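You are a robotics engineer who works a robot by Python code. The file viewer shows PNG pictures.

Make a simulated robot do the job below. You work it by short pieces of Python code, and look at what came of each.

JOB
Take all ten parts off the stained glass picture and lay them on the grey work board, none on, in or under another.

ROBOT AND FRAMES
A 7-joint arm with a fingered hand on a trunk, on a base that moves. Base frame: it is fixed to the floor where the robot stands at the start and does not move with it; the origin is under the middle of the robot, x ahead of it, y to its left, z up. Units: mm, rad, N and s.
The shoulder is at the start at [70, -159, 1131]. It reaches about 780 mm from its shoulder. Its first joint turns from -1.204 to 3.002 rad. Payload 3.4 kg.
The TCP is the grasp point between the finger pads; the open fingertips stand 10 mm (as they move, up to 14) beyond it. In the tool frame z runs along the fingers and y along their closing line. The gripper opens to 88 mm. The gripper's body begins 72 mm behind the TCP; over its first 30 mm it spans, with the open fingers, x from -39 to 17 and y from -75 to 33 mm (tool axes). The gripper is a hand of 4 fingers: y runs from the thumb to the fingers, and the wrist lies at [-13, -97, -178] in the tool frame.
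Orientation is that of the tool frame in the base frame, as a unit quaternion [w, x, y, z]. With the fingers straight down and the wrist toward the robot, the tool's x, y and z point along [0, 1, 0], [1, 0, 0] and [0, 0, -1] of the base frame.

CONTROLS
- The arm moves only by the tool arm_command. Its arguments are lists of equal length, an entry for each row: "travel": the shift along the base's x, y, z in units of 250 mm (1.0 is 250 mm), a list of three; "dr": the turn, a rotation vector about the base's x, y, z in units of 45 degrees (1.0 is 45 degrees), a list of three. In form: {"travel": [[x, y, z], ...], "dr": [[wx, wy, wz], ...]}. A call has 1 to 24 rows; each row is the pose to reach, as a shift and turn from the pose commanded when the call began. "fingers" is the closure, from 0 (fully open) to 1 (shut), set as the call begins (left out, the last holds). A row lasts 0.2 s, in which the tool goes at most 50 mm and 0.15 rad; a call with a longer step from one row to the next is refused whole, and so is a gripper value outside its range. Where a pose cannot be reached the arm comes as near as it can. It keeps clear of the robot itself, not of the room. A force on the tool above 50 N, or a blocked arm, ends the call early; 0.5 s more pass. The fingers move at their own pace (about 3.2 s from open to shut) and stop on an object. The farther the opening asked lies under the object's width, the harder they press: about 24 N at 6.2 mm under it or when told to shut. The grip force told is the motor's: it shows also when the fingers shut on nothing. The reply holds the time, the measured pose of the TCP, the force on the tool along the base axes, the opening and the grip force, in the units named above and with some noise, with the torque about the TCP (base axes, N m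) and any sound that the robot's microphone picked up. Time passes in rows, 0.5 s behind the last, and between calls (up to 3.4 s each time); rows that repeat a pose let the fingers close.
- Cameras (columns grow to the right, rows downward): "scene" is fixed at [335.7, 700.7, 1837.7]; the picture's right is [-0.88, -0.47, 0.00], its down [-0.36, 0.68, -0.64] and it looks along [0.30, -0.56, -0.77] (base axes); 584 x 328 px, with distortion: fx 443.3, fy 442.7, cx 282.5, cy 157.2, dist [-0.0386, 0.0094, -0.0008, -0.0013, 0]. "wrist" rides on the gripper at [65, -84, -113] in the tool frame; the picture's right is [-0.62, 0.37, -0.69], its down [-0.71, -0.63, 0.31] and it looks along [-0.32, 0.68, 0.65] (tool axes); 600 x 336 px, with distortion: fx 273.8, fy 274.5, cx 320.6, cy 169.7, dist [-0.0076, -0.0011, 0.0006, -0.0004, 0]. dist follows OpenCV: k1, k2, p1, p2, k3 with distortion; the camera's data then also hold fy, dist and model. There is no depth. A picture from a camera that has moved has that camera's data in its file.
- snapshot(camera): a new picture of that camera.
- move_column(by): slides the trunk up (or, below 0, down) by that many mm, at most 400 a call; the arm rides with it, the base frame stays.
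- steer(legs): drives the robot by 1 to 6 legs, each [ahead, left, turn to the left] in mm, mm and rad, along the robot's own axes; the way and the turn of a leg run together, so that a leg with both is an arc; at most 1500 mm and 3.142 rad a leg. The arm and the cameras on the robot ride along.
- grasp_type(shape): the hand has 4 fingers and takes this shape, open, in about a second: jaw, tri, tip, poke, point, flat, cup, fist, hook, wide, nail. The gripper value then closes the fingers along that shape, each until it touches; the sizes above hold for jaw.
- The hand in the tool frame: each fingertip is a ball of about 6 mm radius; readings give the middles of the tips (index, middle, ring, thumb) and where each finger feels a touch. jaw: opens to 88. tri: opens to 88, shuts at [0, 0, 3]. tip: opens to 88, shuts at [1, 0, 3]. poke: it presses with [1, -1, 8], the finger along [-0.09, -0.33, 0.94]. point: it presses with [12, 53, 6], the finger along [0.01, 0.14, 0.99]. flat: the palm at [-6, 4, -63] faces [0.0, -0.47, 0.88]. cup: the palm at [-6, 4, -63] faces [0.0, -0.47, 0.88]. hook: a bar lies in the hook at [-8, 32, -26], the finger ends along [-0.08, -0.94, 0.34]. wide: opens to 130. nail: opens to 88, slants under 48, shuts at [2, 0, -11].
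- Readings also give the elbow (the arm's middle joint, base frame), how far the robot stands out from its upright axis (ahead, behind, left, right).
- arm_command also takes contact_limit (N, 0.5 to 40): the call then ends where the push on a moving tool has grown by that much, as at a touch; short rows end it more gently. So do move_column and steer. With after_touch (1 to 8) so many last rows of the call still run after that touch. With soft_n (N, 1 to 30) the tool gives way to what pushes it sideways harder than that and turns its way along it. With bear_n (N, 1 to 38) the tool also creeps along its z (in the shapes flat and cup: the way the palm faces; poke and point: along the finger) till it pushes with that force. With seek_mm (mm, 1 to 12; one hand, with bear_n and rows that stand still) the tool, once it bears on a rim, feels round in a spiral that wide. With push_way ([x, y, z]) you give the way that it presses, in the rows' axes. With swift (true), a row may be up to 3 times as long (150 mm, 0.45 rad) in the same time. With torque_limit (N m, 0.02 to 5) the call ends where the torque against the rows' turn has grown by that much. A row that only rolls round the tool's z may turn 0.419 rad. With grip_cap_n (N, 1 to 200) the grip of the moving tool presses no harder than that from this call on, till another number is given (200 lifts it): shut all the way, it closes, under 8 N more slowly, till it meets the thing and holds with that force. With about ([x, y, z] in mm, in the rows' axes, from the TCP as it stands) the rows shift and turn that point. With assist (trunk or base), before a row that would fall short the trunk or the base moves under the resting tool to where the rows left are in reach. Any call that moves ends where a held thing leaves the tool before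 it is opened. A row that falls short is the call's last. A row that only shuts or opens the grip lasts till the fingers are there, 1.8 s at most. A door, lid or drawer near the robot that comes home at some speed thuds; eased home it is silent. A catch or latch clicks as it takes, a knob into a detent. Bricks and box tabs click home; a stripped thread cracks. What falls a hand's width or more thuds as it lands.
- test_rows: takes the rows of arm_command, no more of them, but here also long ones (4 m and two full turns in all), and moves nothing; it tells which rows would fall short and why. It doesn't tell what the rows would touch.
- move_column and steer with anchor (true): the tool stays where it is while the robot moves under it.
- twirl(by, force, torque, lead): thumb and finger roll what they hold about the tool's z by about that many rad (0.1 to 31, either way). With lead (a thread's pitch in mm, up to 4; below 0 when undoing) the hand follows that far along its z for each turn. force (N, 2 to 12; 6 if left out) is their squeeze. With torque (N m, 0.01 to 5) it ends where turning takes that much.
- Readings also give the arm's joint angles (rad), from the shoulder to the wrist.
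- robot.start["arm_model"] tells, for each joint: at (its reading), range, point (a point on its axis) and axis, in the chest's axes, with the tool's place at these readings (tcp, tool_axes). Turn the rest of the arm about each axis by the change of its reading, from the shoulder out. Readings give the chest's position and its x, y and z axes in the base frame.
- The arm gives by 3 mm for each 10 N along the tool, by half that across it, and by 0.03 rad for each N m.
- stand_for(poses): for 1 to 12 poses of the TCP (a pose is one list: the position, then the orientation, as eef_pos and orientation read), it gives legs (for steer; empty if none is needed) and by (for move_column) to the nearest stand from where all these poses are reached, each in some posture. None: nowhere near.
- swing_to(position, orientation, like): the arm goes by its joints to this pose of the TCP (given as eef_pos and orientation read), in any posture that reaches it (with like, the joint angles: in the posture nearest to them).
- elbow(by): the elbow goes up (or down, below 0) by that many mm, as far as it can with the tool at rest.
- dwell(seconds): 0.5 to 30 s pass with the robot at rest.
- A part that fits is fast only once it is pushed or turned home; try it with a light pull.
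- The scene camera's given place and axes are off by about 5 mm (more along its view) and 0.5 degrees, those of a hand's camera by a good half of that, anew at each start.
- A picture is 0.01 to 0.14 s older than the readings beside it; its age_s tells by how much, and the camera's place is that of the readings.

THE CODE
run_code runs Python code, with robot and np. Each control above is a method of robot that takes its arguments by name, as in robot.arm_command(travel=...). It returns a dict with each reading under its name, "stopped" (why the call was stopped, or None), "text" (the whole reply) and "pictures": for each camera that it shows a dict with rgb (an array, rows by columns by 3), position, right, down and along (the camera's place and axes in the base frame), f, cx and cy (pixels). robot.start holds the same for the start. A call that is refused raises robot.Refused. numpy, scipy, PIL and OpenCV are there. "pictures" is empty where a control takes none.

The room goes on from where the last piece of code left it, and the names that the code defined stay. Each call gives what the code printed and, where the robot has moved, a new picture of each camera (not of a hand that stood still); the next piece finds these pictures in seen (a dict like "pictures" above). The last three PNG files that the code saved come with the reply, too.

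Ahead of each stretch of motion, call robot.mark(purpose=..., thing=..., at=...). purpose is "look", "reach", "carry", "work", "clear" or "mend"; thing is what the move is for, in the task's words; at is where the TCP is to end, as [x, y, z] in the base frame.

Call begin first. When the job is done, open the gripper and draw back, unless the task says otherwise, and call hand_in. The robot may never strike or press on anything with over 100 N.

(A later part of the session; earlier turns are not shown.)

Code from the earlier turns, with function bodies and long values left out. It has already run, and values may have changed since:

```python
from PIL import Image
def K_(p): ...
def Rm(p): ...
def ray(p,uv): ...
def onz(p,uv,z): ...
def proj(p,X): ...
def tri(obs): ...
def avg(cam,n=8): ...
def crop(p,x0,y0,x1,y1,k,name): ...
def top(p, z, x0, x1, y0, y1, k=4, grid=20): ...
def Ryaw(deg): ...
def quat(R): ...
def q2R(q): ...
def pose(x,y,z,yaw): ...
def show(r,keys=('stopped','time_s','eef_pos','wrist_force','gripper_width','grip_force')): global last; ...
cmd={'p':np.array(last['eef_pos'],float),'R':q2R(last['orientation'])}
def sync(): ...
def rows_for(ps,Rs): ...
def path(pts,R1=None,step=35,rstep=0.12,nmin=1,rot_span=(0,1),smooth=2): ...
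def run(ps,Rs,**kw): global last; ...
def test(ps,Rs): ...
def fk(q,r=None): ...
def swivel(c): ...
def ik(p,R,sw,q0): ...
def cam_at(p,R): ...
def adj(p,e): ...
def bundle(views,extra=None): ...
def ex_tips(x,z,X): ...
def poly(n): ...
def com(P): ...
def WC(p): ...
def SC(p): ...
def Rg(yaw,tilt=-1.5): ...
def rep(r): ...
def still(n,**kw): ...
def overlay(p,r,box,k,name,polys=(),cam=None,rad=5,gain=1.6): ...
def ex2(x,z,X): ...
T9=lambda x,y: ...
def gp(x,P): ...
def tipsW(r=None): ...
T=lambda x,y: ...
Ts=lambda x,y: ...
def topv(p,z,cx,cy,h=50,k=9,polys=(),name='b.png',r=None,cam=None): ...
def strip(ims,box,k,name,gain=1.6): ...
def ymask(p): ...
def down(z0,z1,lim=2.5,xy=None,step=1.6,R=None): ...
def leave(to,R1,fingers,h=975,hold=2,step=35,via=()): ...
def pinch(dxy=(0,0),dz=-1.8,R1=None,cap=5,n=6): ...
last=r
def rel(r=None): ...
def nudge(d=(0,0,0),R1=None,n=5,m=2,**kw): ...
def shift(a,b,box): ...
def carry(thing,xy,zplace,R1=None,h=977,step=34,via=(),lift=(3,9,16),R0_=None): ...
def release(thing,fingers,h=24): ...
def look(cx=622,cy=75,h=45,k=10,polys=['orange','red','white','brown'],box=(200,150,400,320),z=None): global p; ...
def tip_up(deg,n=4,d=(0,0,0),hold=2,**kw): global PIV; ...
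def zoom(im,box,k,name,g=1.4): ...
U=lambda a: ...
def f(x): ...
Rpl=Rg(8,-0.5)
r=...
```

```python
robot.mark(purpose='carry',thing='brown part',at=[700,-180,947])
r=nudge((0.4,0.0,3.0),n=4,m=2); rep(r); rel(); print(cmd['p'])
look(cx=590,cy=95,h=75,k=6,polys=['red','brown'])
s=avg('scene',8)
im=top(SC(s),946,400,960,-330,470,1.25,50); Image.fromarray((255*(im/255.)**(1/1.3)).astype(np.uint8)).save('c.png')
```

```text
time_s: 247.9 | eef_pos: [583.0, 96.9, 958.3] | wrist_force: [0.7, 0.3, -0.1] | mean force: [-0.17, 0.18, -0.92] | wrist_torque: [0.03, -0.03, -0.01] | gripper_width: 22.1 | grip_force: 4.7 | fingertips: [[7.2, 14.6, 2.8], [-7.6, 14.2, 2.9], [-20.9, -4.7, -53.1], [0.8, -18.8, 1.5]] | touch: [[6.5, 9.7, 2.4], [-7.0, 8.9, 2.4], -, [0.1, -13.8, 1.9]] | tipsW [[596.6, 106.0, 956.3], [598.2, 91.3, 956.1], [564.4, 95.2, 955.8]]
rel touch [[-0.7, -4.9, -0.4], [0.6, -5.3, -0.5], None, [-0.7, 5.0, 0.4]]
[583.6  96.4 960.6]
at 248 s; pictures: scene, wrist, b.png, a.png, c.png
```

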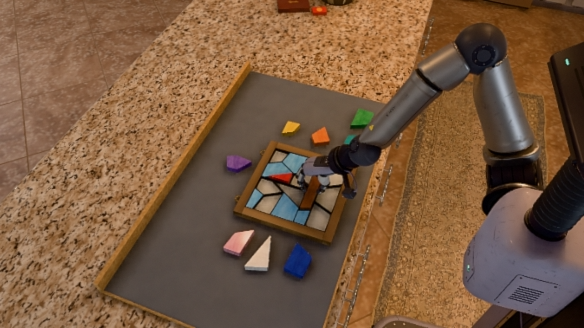

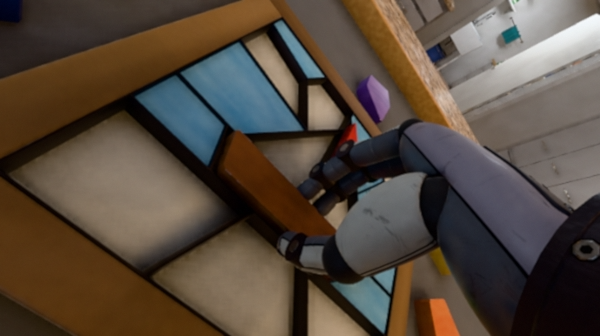

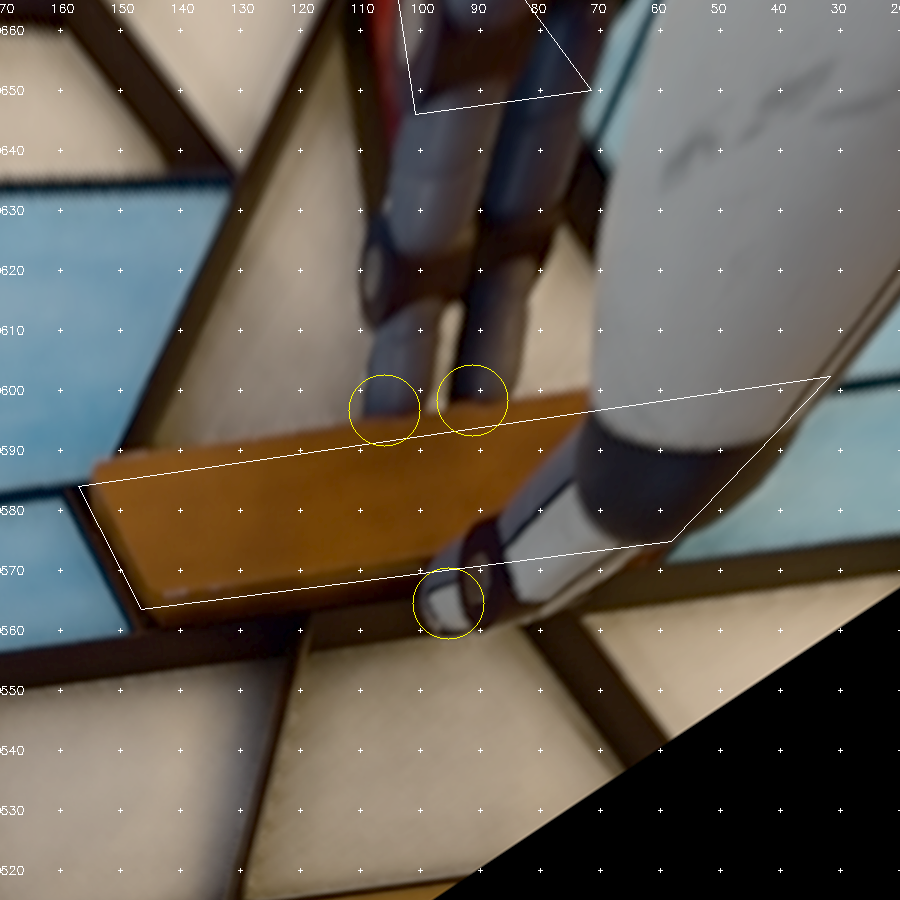

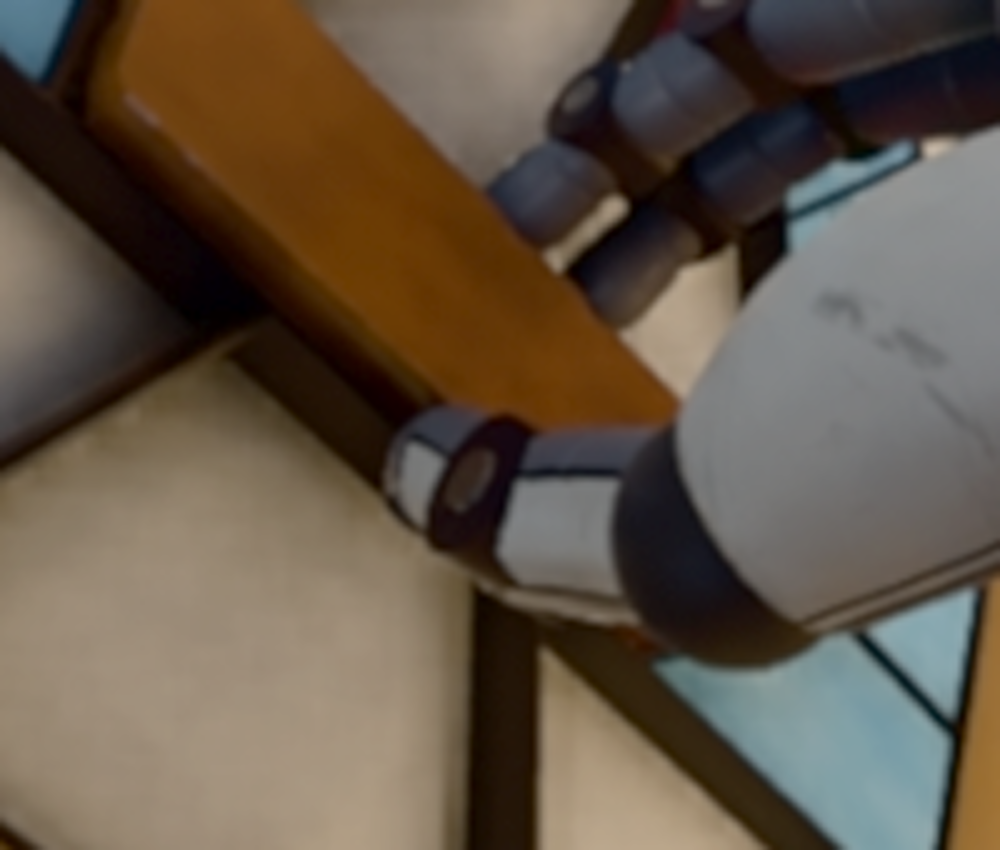

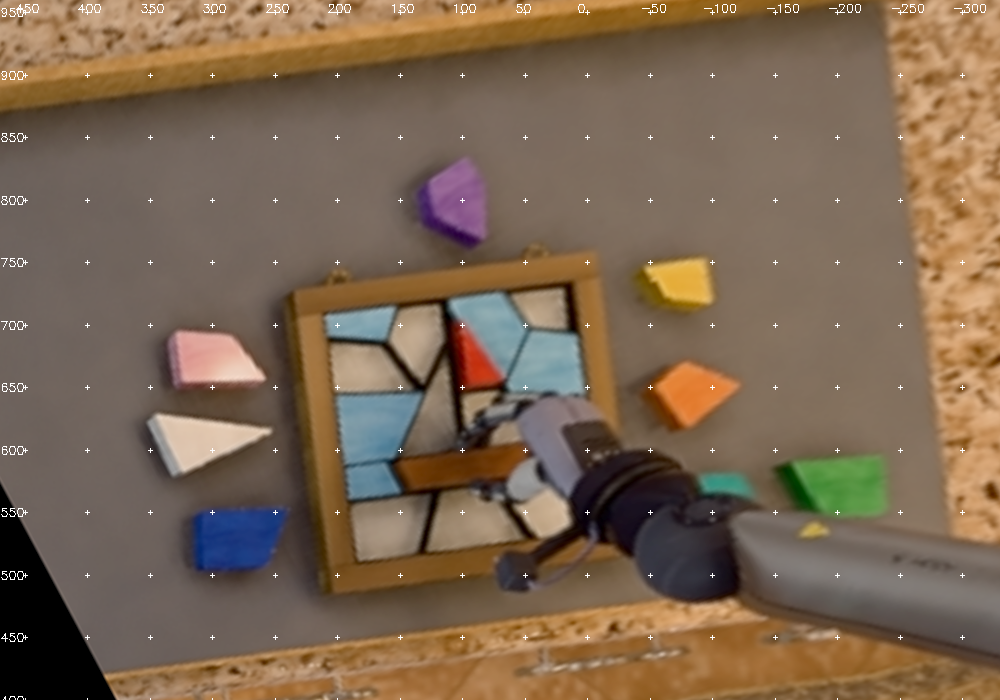

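```python
Rpl=Rg(4,-2.5)
ps,Rs=path([[584,96,984],[806,-14,982],[806,-14,946]],Rpl)
tr,dr=rows_for(ps,Rs); t=robot.test_rows(travel=tr,dr=dr)['text']; print(t)
if t.startswith('every row is in reach'):
    r=carry('brown part',(806,-14),950,Rpl,h=986,lift=(2,5,9,13,18)); rep(r); rel()
    look(cx=800,cy=-5,h=100,k=5,polys=[],z=954)
```

```text
every row is in reach
fingertips at the last pose, as now bent (base frame): [[820.0, -6.0, 943.0], [821.0, -20.0, 943.0], [800.0, -35.0, 998.0], [787.0, -15.0, 942.0]]
time_s: 252.5 | eef_pos: [804.8, -14.0, 954.2] | wrist_force: [-0.8, -0.1, -1.1] | wrist_torque: [-0.02, -0.03, -0.01] | gripper_width: 21.3 | grip_force: 4.3 | fingertips: [[7.2, 14.6, 2.8], [-7.9, 12.8, 2.3], [-20.9, -4.7, -53.1], [0.8, -18.8, 1.5]] | touch: [[7.3, 10.4, 3.1], [-8.0, 8.1, 2.4], -, [-0.6, -13.7, 2.1]] | tipsW [[819.0, -5.8, 952.2], [818.2, -21.0, 952.6], [786.1, -14.5, 951.7]]
rel touch [[0.1, -4.2, 0.3], [-0.1, -4.7, 0.1], None, [-1.4, 5.1, 0.6]]
at 252 s; pictures: scene, wrist, b.png, a.png
```

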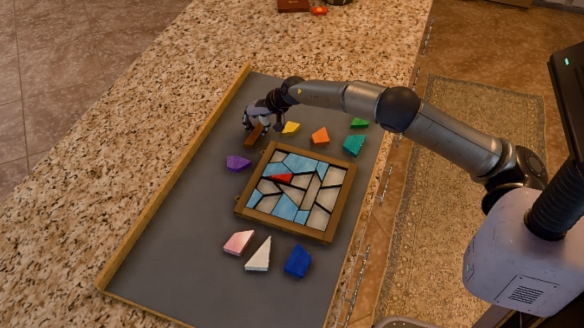

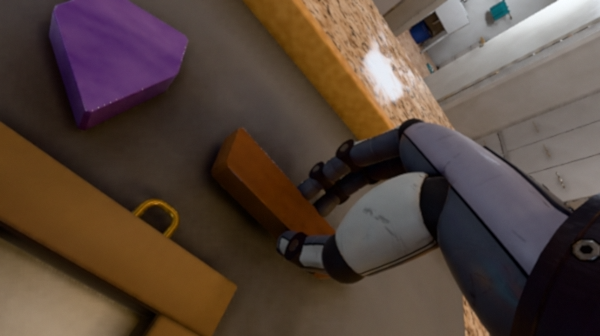

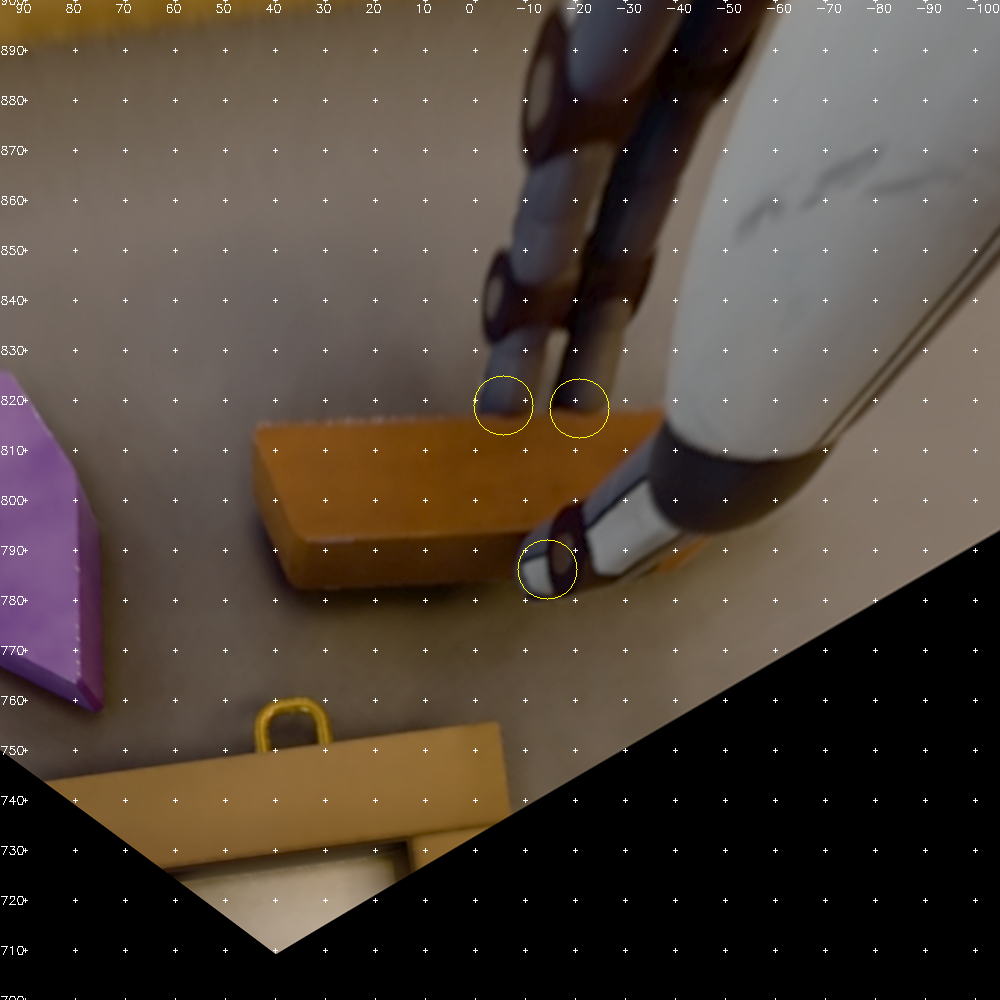

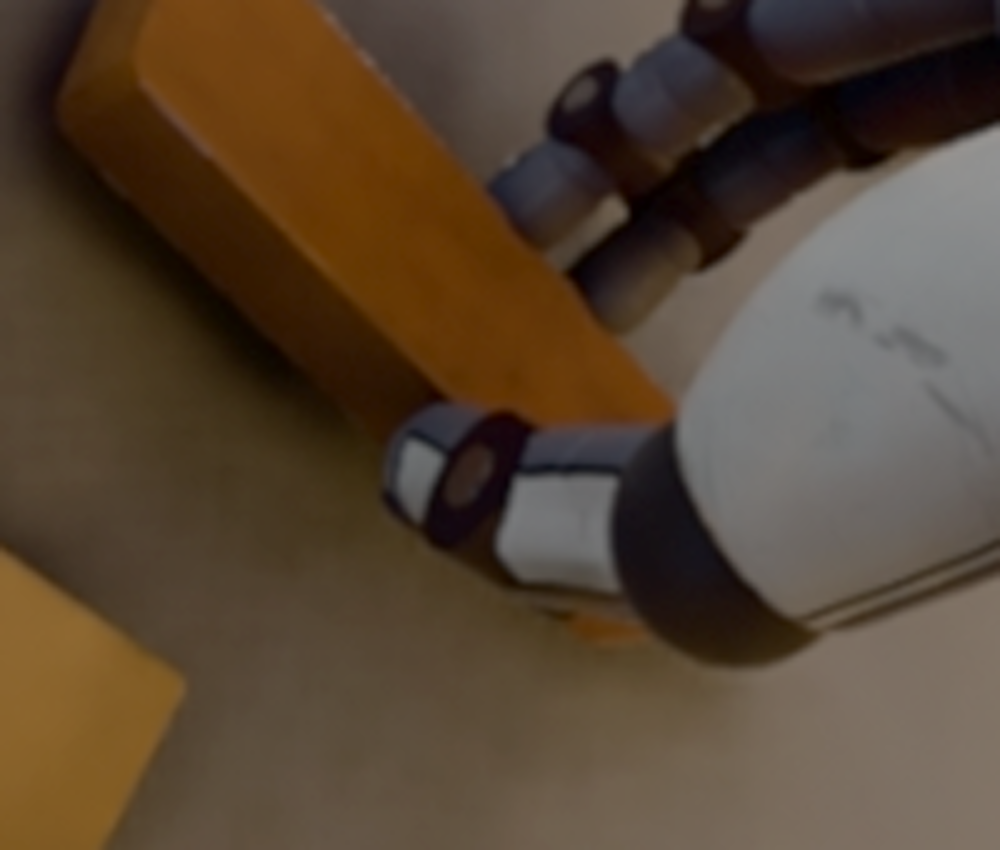

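```python
r=down(952,942,2); rep(r); rel()
if r['stopped']:
    r=release('brown part',(88-34)/88,h=22); rep(r)
    Rr=Rg(-67.8,-2.0)
    ps,Rs=path([[800,-9,984],[668,90,984],[663.5,93.4,971]],Rr,step=32,rstep=0.14,rot_span=(0.05,0.97))
    tr,dr=rows_for(ps,Rs); t=robot.test_rows(travel=tr,dr=dr)['text']; print(len(ps),t)
    if t.startswith('every row is in reach'):
        robot.mark(purpose='reach',thing='red part',at=[663.5,93.4,957])
        r=run(ps,Rs,fingers=(88-29)/88); rep(r)
        look(cx=665,cy=92,h=50,k=9,polys=['red'])
```

```text
time_s: 253.9 | eef_pos: [805.2, -13.5, 950.8] | wrist_force: [-0.5, 1.1, -0.4] | wrist_torque: [0.02, 0.0, -0.01] | gripper_width: 20.0 | grip_force: 4.0 | fingertips: [[7.5, 14.5, 4.2], [-7.9, 12.8, 2.3], [-20.9, -4.7, -53.1], [-0.5, -18.9, 2.2]] | touch: [[7.5, 9.8, 3.7], [-8.3, 9.9, 2.3], -, [-0.6, -13.2, 2.0]] | stopped in row 5: the force on the tool changed by as much as was asked; the commanded pose now lies on the row's line, as far along as the tool got | tipsW [[819.3, -5.0, 947.4], [818.6, -20.5, 949.2], [786.5, -15.3, 947.6]]
rel touch [[0.0, -4.7, -0.5], [-0.4, -2.9, 0.0], None, [-0.1, 5.7, -0.2]]
time_s: 256.2 | eef_pos: [805.7, -14.3, 971.3] | wrist_force: [0.7, 0.2, -0.1] | wrist_torque: [0.01, 0.0, -0.01] | gripper_width: 33.7 | grip_force: 0.0 | fingertips: [[7.5, 23.0, 4.0], [-8.0, 23.8, 4.2], [-21.1, -5.7, -46.6], [0.1, -23.5, 2.3]] | tipsW [[828.3, -5.2, 968.6], [830.2, -20.6, 968.4], [782.4, -15.8, 967.7]]
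13 would fall short: row 5, 6, 7, 8, 9, 10, 11, 12, 13 (row 5: the arm would meet the robot's body; short by 16.0 mm and 0.122 rad; another posture of the arm reaches the last pose; with assist the robot looks for a place from which the rows are in reach)
fingertips at the last pose, as now bent (base frame): [[680.0, 75.0, 966.0], [666.0, 69.0, 966.0], [642.0, 93.0, 1016.0], [655.0, 115.0, 966.0]]
at 256 s; pictures: scene, wrist
```

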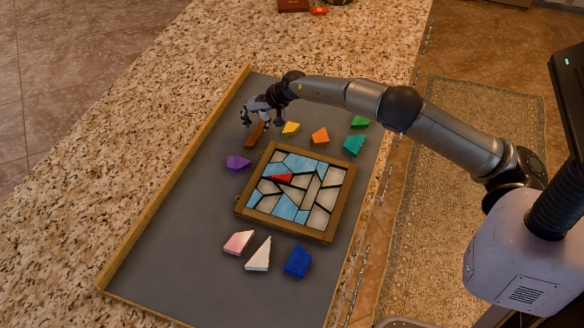

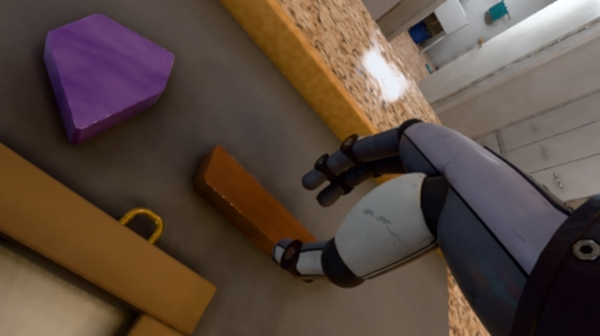

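```python
print(last['text'])
cands={}
for name,pts,span in [('a',[[798,-10,984],[668,90,984],[663.5,93.4,971]],(0.3,1)),
                      ('b',[[798,-14,984],[690,20,986],[664,88,984],[663.5,93.4,971]],(0.15,1)),
                      ('c',[[798,-14,984],[670,10,986],[664,88,984],[663.5,93.4,971]],(0.3,1)),
                      ('d',[[798,-10,984],[668,90,984],[663.5,93.4,971]],(0.55,1))]:
    ps,Rs=path(pts,Rr,step=32,rstep=0.14,rot_span=span); cands[name]=(ps,Rs)
    if len(ps)>24: print(name,len(ps)); continue
    tr,dr=rows_for(ps,Rs); print(name,len(ps),robot.test_rows(travel=tr,dr=dr)['text'].split('\n')[0])
```

```text
time_s: 256.2
eef_pos: [805.7, -14.3, 971.3]
orientation: [0.017, 0.682, 0.731, 0.021]
wrist_force: [0.7, 0.2, -0.1]
wrist_torque: [0.01, 0.0, -0.01]
gripper_width: 33.7
grip_force: 0.0
shape: tri
fingertips: [[7.5, 23.0, 4.0], [-8.0, 23.8, 4.2], [-21.1, -5.7, -46.6], [0.1, -23.5, 2.3]]
joint angles: [2.086, -0.065, -0.579, 1.117, -2.028, 0.538, 2.363]
elbow: [434.6, 45.6, 1246.8]
joints allow a turn about the tool's z of: [0.349, -0.873]
trunk travel left (down, up): [-752.0, 88.0]
robot x, y, heading: [84.4, 133.2, 0.194]
stands out: [729.0, 259.0, 262.0, 339.0]
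chest position: [86.1, 130.5, 1129.2]
chest axes: [[0.9804, 0.1971, -0.001], [-0.1971, 0.9804, 0.001], [0.0012, -0.0008, 1.0]]
a 17 would fall short: row 9, 10, 11, 12, 13, 14, 15, 16, 17 (row 9: the arm would meet the robot's body; short by 14.0 mm and 0.14 rad; another posture of the arm reaches the last pose; with assist the robot looks for a place from which the rows are in reach)
b 14 would fall short: row 7, 8, 9, 10, 11, 12, 13, 14 (row 7: the arm would meet the robot's body; short by 18.0 mm and 0.14 rad; another posture of the arm reaches the last pose; with assist the robot looks for a place from which the rows are in reach)
c 17 would fall short: row 9, 10, 11, 12, 13, 14, 15, 16, 17 (row 9: the arm would meet the robot's body; short by 8.0 mm and 0.07 rad; another posture of the arm reaches the last pose; with assist the robot looks for a place from which the rows are in reach)
d 25
at 256 s; pictures: scene, wrist
```

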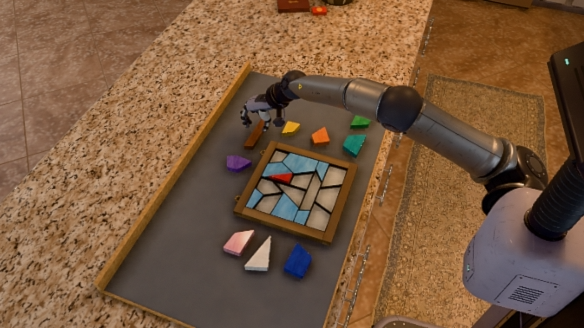

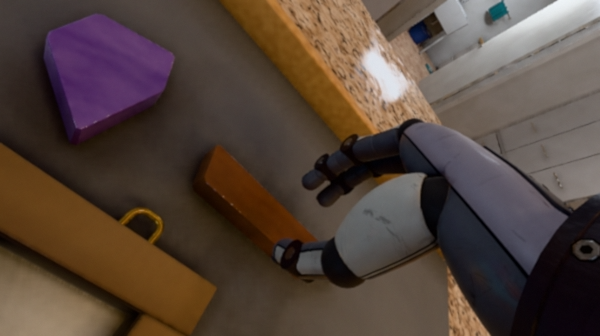

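```python
for name,pts,R,span in [('e',[[798,-10,984],[668,90,984],[663.5,93.4,971]],Rg(112.2,2),(0.05,1)),
                      ('f',[[798,-10,984],[668,90,984],[663.5,93.4,971]],Rg(-50,-2),(0.5,1)),
                      ('g',[[798,-14,984],[660,-40,986],[664,88,984],[663.5,93.4,971]],Rr,(0.4,1)),
                      ('h',[[798,-14,984],[700,-60,986],[664,88,984],[663.5,93.4,971]],Rr,(0.2,1))]:
    ps,Rs=path(pts,R,step=36,rstep=0.145,rot_span=span); cands[name]=(ps,Rs)
    if len(ps)>24: print(name,len(ps)); continue
    tr,dr=rows_for(ps,Rs); print(name,len(ps),robot.test_rows(travel=tr,dr=dr)['text'].split('\n')[0])
```

```text
e 18 every row is in reach
f 17 would fall short: row 11, 12, 13, 14, 15, 16, 17 (row 11: the arm would meet the robot's body; short by 13.0 mm and 0.14 rad; another posture of the arm reaches the last pose; with assist the robot looks for a place from which the rows are in reach)
g 19 would fall short: row 11, 12, 13, 14, 15, 16, 17, 18, 19 (row 11: the arm would meet the robot's body; short by 13.0 mm and 0.105 rad; another posture of the arm reaches the last pose; with assist the robot looks for a place from which the rows are in reach)
h 14 would fall short: row 8, 9, 10, 11, 12, 13, 14 (row 8: the arm would meet the robot's body; short by 23.0 mm and 0.14 rad; another posture of the arm reaches the last pose; with assist the robot looks for a place from which the rows are in reach)
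at 256 s; pictures: scene, wrist
```

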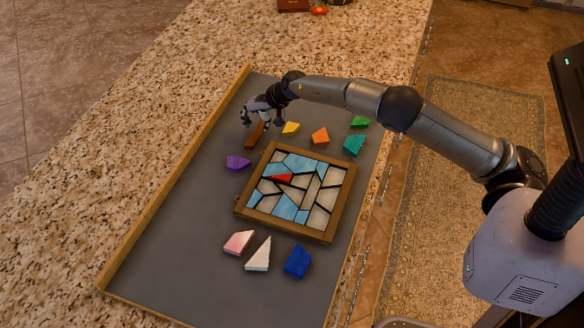

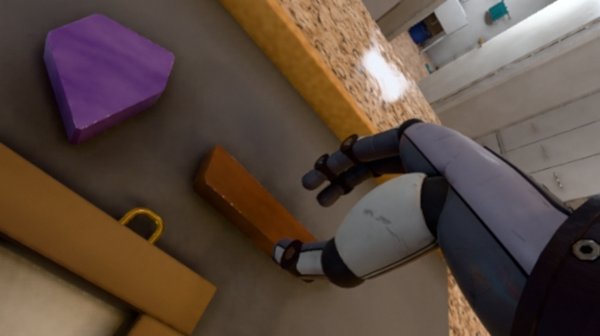

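```python
Rr=Rg(112.2,1.5)
ps,Rs=path([[798,-10,984],[669,90,984],[664.5,93.5,970]],Rr,step=32,rstep=0.145,rot_span=(0.04,0.99))
tr,dr=rows_for(ps,Rs); t=robot.test_rows(travel=tr,dr=dr)['text']; print(len(ps),t)
if t.startswith('every row is in reach'):
    robot.mark(purpose='reach',thing='red part',at=[664.5,93.5,957])
    r=run(ps,Rs,fingers=(88-28)/88); rep(r)
    look(cx=665,cy=92,h=50,k=9,polys=['red'])
```

```text
18 every row is in reach
fingertips at the last pose, as now bent (base frame): [[649.0, 112.0, 964.0], [664.0, 118.0, 964.0], [687.0, 96.0, 1015.0], [674.0, 71.0, 967.0]]
time_s: 260.3 | eef_pos: [665.5, 94.7, 967.8] | wrist_force: [-0.6, -0.1, 0.0] | wrist_torque: [0.02, 0.02, -0.04] | gripper_width: 28.4 | grip_force: 0.0 | fingertips: [[6.7, 19.7, 3.0], [-7.9, 20.6, 3.0], [-21.0, -4.8, -46.2], [0.0, -20.0, 2.5]] | tipsW [[651.9, 110.4, 964.4], [665.1, 116.7, 964.4], [673.0, 76.1, 965.7]]
at 260 s; pictures: scene, wrist, b.png, a.png
```

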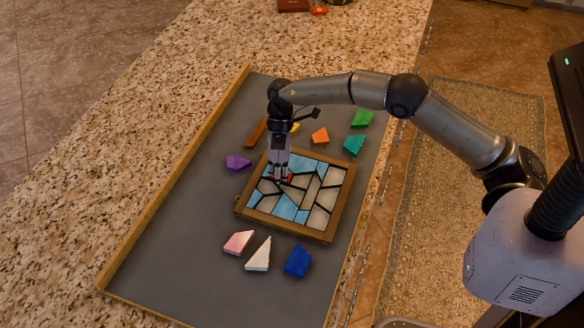

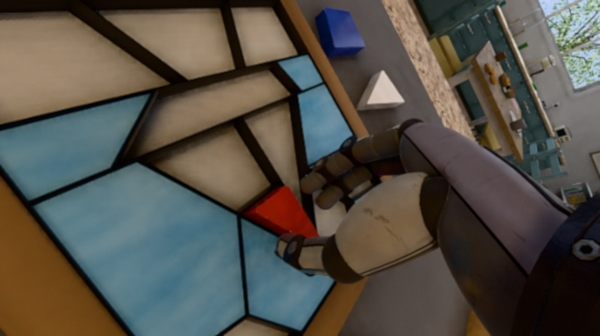

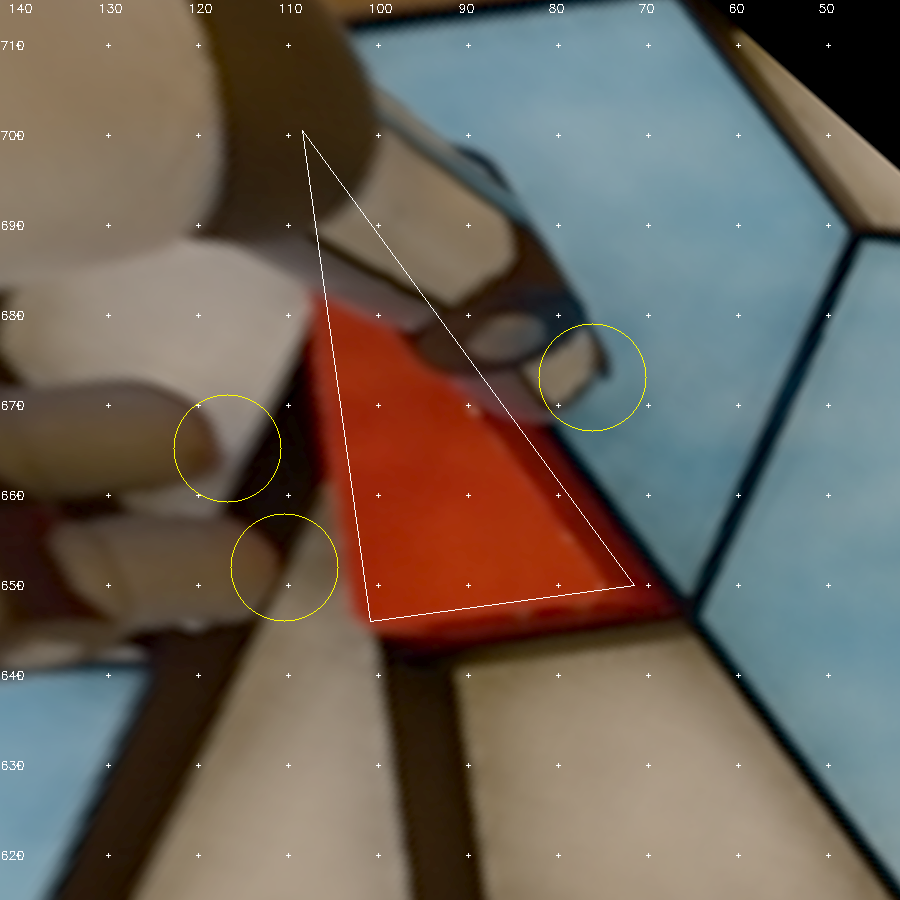

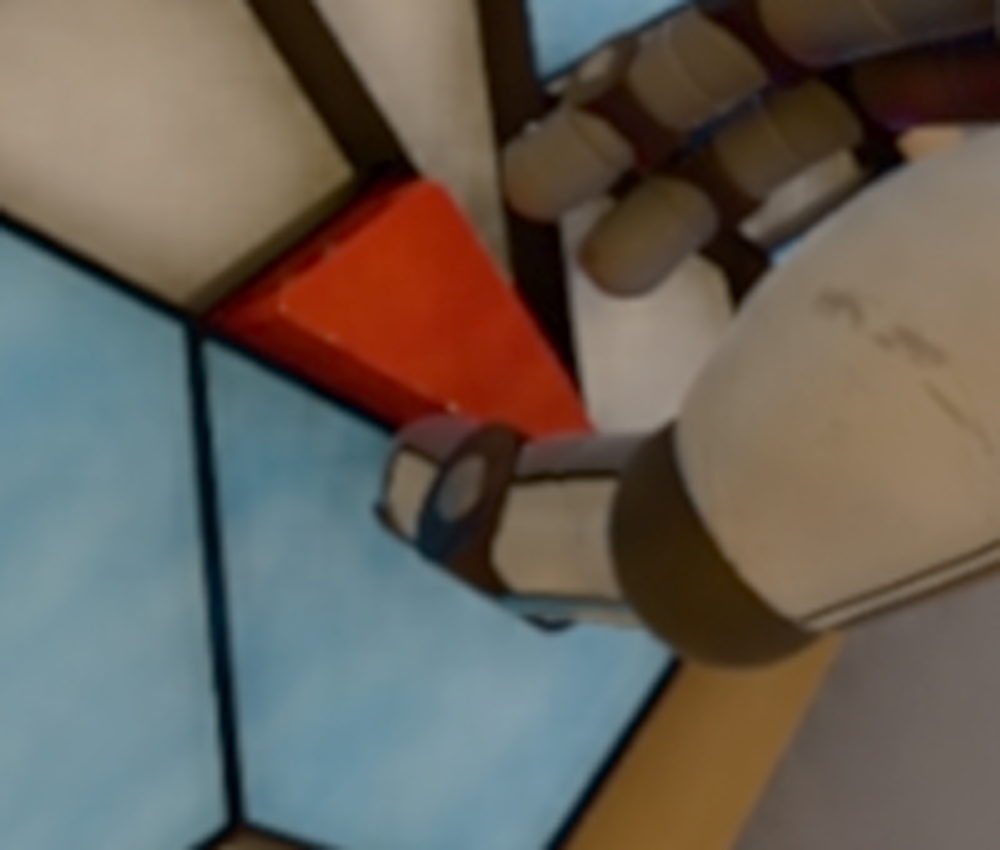

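```python
r=down(963,953,2.5,xy=(cmd['p'][0]-1.3,cmd['p'][1]-0.3)); rep(r); rel()
if r['stopped'] and r['eef_pos'][2]<960:
    r=pinch(dz=-0.5,cap=4); rep(r); rel()
look(cx=665,cy=92,h=50,k=9,polys=['red'])
```

```text
time_s: 262.3 | eef_pos: [664.4, 92.5, 957.3] | wrist_force: [0.1, 0.6, 0.7] | wrist_torque: [0.0, 0.01, -0.01] | gripper_width: 28.4 | grip_force: 0.1 | fingertips: [[6.7, 19.7, 3.0], [-6.5, 19.9, 2.4], [-21.0, -4.8, -46.2], [0.0, -20.0, 2.5]] | touch: [[8.3, 17.1, 6.8], [-9.4, 25.0, 6.4], -, -] | stopped in row 8: the force on the tool changed by as much as was asked; the commanded pose now lies on the row's line, as far along as the tool got | tipsW [[650.8, 108.2, 953.9], [663.0, 113.3, 954.5], [671.9, 73.9, 955.2]]
rel touch [[1.6, -2.6, 3.8], [-2.9, 5.1, 4.0], None, None]
time_s: 264.5 | eef_pos: [664.3, 94.2, 957.9] | wrist_force: [0.3, 1.4, 1.6] | mean force: [0.51, 1.92, 1.61] | wrist_torque: [0.08, -0.01, -0.03] | gripper_width: 20.2 | grip_force: 4.2 | fingertips: [[7.3, 18.8, 3.1], [-7.5, 15.0, 2.7], [-20.6, -4.1, -52.5], [0.0, -13.6, 1.6]] | touch: [[9.3, 15.0, 4.4], [-4.8, 13.4, 9.4], -, [1.0, -8.2, 1.5]] | tipsW [[650.5, 108.8, 954.5], [665.7, 110.9, 955.0], [669.4, 81.6, 956.5]]
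rel touch [[2.0, -3.8, 1.3], [2.7, -1.6, 6.7], None, [1.0, 5.4, -0.1]]
at 265 s; pictures: scene, wrist, b.png, a.png
```

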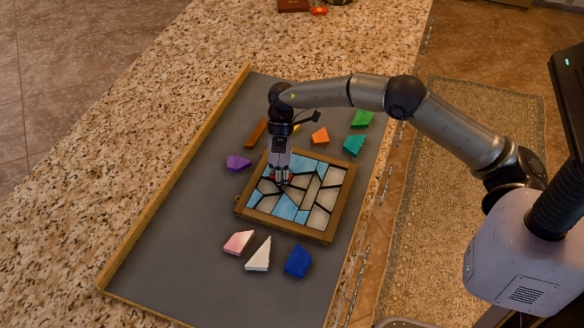

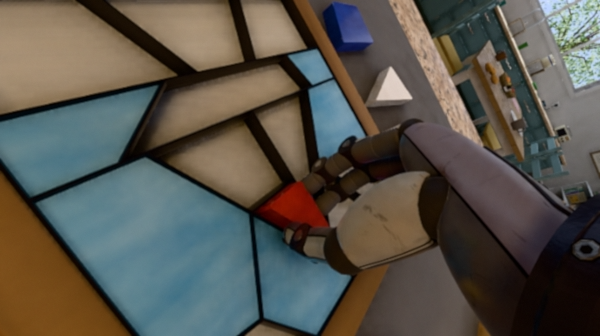

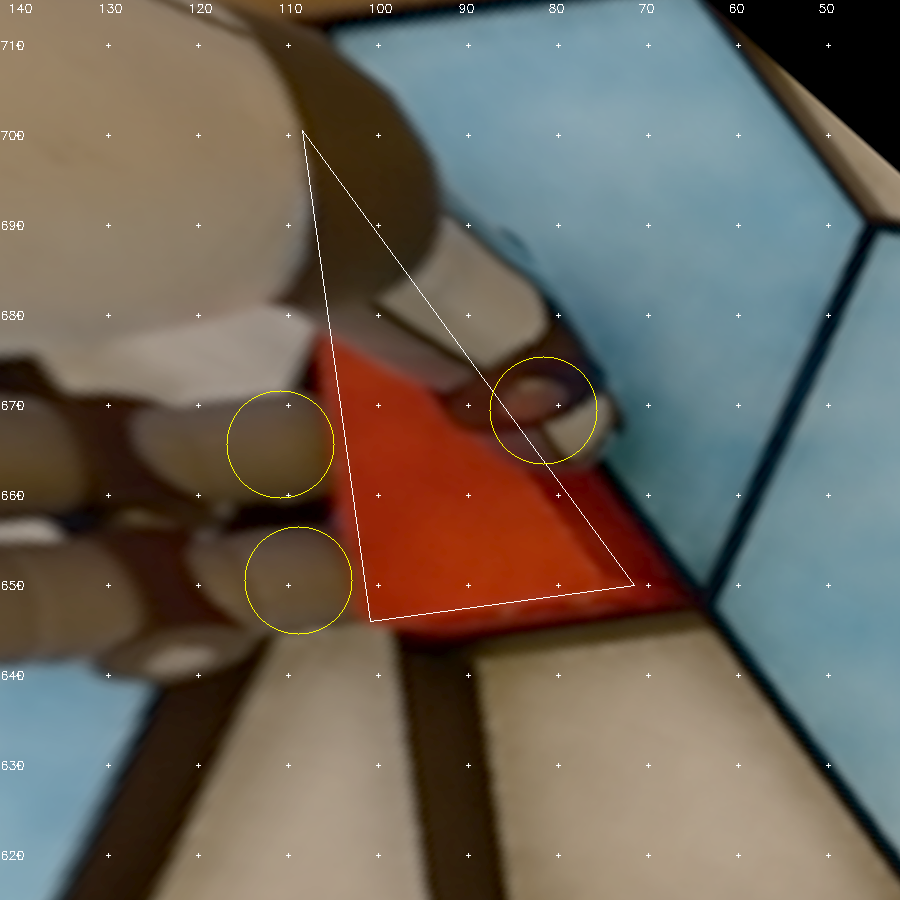

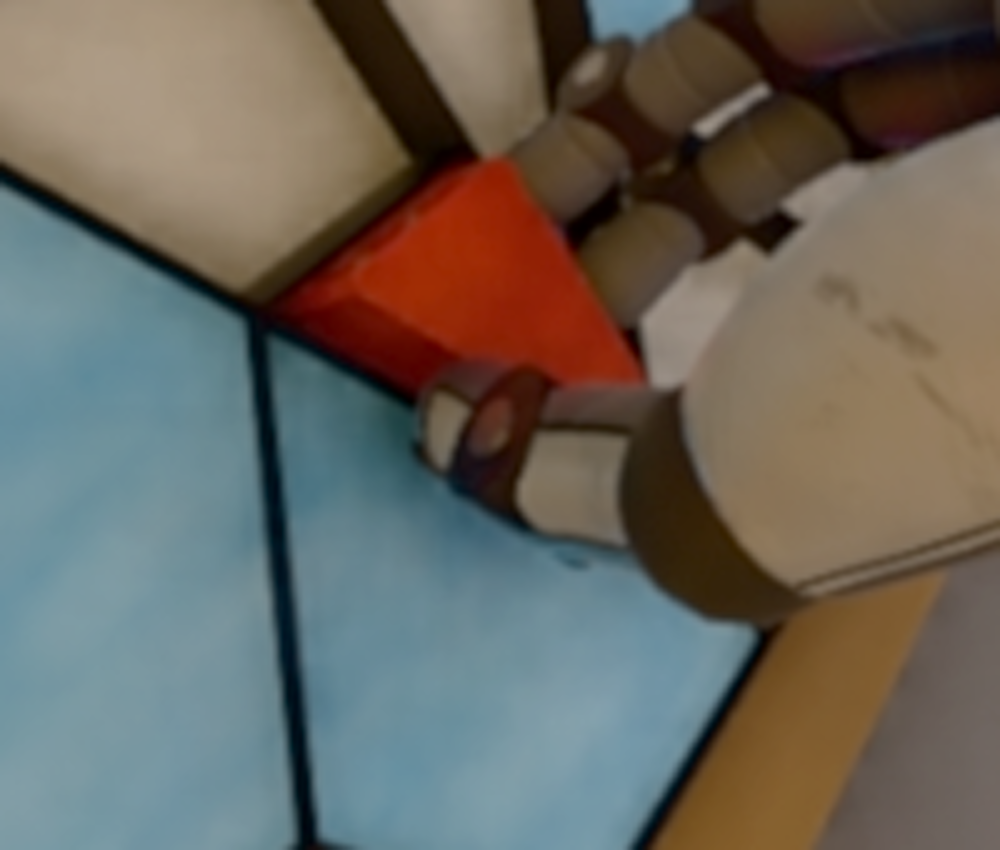

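```python
robot.mark(purpose='carry',thing='red part',at=[775,230,948])
r=nudge((0.2,1.0,3.2),n=4,m=2); rep(r); rel(); print(cmd['p'])
look(cx=665,cy=92,h=50,k=9,polys=['red'])
for xy,yaw in [((785,205),70),((785,205),40),((765,260),70),((690,-165),90)]:
    ps,Rs=path([[664,94,982],[xy[0],xy[1],980],[xy[0],xy[1],946]],Rg(yaw,1.5))
    tr,dr=rows_for(ps,Rs); print(xy,yaw,len(ps),robot.test_rows(travel=tr,dr=dr)['text'].split('\n')[0])
```

```text
time_s: 265.4 | eef_pos: [663.4, 93.0, 960.3] | wrist_force: [0.4, 0.6, -1.0] | mean force: [-0.11, 0.9, -0.17] | wrist_torque: [0.01, 0.01, -0.03] | gripper_width: 17.5 | grip_force: 2.9 | fingertips: [[7.0, 18.4, 3.5], [-7.5, 15.0, 2.7], [-20.6, -4.1, -52.5], [0.0, -13.4, 2.9]] | touch: [[7.8, 14.9, 3.6], [-6.2, 12.0, 5.2], -, [2.2, -7.9, 3.5]] | tipsW [[650.0, 107.4, 956.5], [664.8, 109.7, 957.3], [668.4, 80.5, 957.6]]
rel touch [[0.8, -3.5, 0.1], [1.3, -3.0, 2.5], None, [2.2, 5.5, 0.6]]
[664.6  93.5 960. ]
(785, 205) 70 8 would fall short: row 5, 6, 7, 8 (row 5: the arm is stretched; short by 7.0 mm and 0.017 rad; no clear posture reaches the last pose from here; it does with the base 100.0 mm ahead and 0.0 to the left; it does with the tool turned by [0.227, -0.471, 0.0] rad about the base axes; with assist the robot looks for a place from which the rows are in reach)
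(785, 205) 40 14 every row is in reach
(765, 260) 70 9 would fall short: row 7, 8, 9 (row 7: the arm is stretched; short by 29.0 mm and 0.087 rad; no clear posture reaches the last pose from here; it does with the base 100.0 mm ahead and 0.0 to the left; it does with the tool turned by [0.227, -0.471, 0.0] rad about the base axes; with assist the robot looks for a place from which the rows are in reach)
(690, -165) 90 11 every row is in reach
at 265 s; pictures: scene, wrist, b.png, a.png
```

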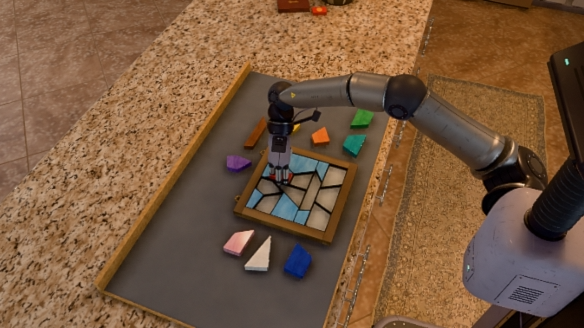

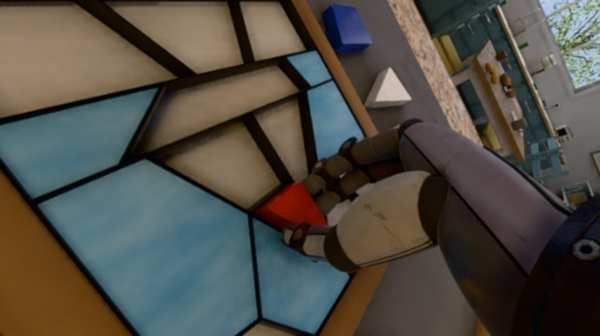

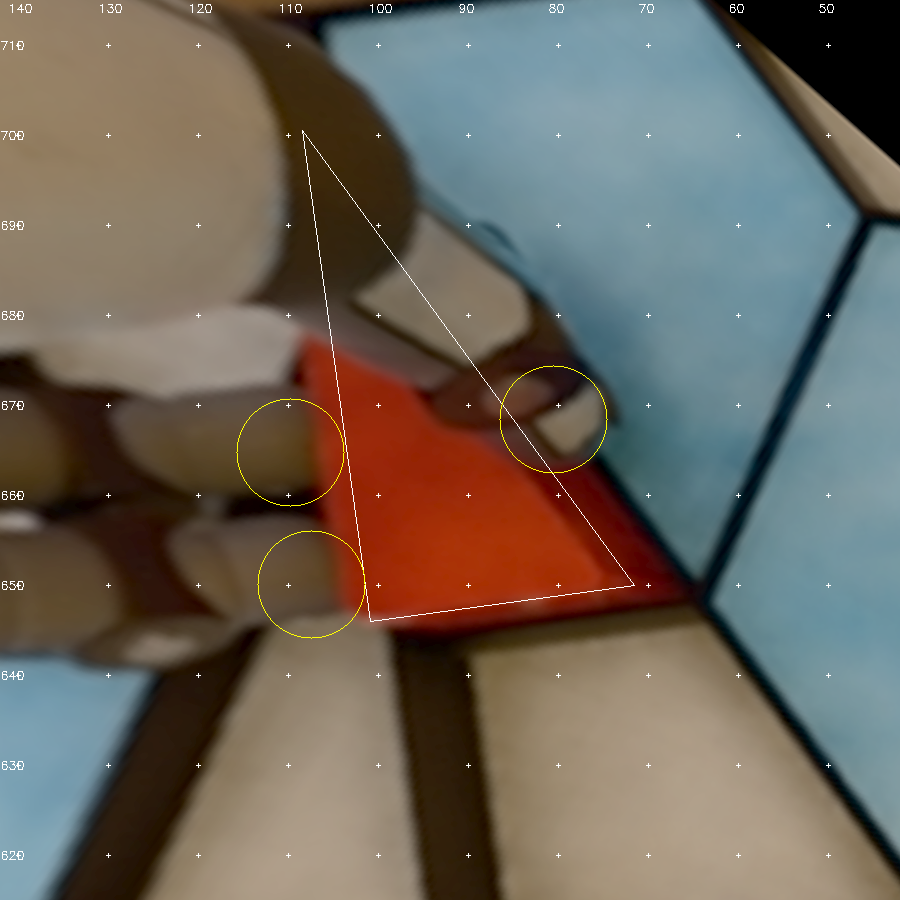

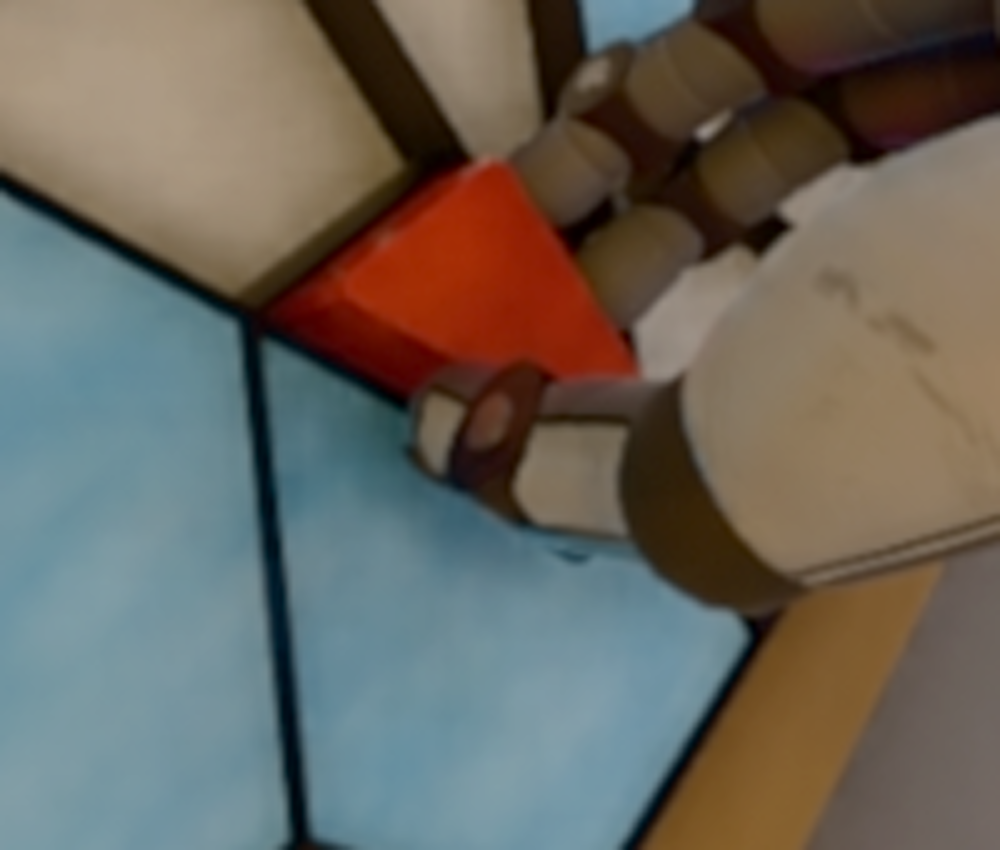

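```python
p0=cmd['p'].copy(); Rc=cmd['R']
robot.mark(purpose='carry',thing='red part',at=[786,205,949])
pre=[p0+[0,0.5,z] for z in (2,4.5,8,12,16)]
cmd['p']=pre[-1]; ps,Rs=path([[p0[0],p0[1],981],[786,205,978],[786,205,958]],Rg(35,1.5),step=30,rot_span=(0.03,0.9)); cmd['p']=p0
ps=pre+ps+[ps[-1]-[0,0,2]]; Rs=[Rc]*len(pre)+Rs+[Rs[-1]]
tr,dr=rows_for(ps,Rs); t=robot.test_rows(travel=tr,dr=dr)['text']; print(len(ps),t)
if t.startswith('every row is in reach'):
    r=run(ps,Rs); rep(r); rel()
    look(cx=780,cy=200,h=70,k=6,polys=[],z=954)
```

```text
23 every row is in reach
fingertips at the last pose, as now bent (base frame): [[797.0, 222.0, 952.0], [802.0, 208.0, 952.0], [794.0, 186.0, 1008.0], [775.0, 198.0, 953.0]]
time_s: 270.4 | eef_pos: [784.7, 205.3, 955.0] | wrist_force: [-0.8, -0.1, 0.2] | wrist_torque: [-0.02, -0.02, -0.01] | gripper_width: 17.8 | grip_force: 2.9 | fingertips: [[7.0, 18.4, 3.5], [-7.5, 15.0, 2.7], [-20.8, -5.2, -50.7], [0.0, -13.4, 2.9]] | touch: [[8.3, 14.0, 4.1], [-5.6, 10.6, 2.8], -, [0.5, -7.9, 1.5]] | tipsW [[795.8, 221.5, 951.3], [801.3, 207.7, 952.1], [773.7, 197.6, 952.3]]
rel touch [[1.3, -4.4, 0.6], [1.9, -4.4, 0.1], None, [0.5, 5.5, -1.4]]
at 270 s; pictures: scene, wrist, b.png, a.png
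```

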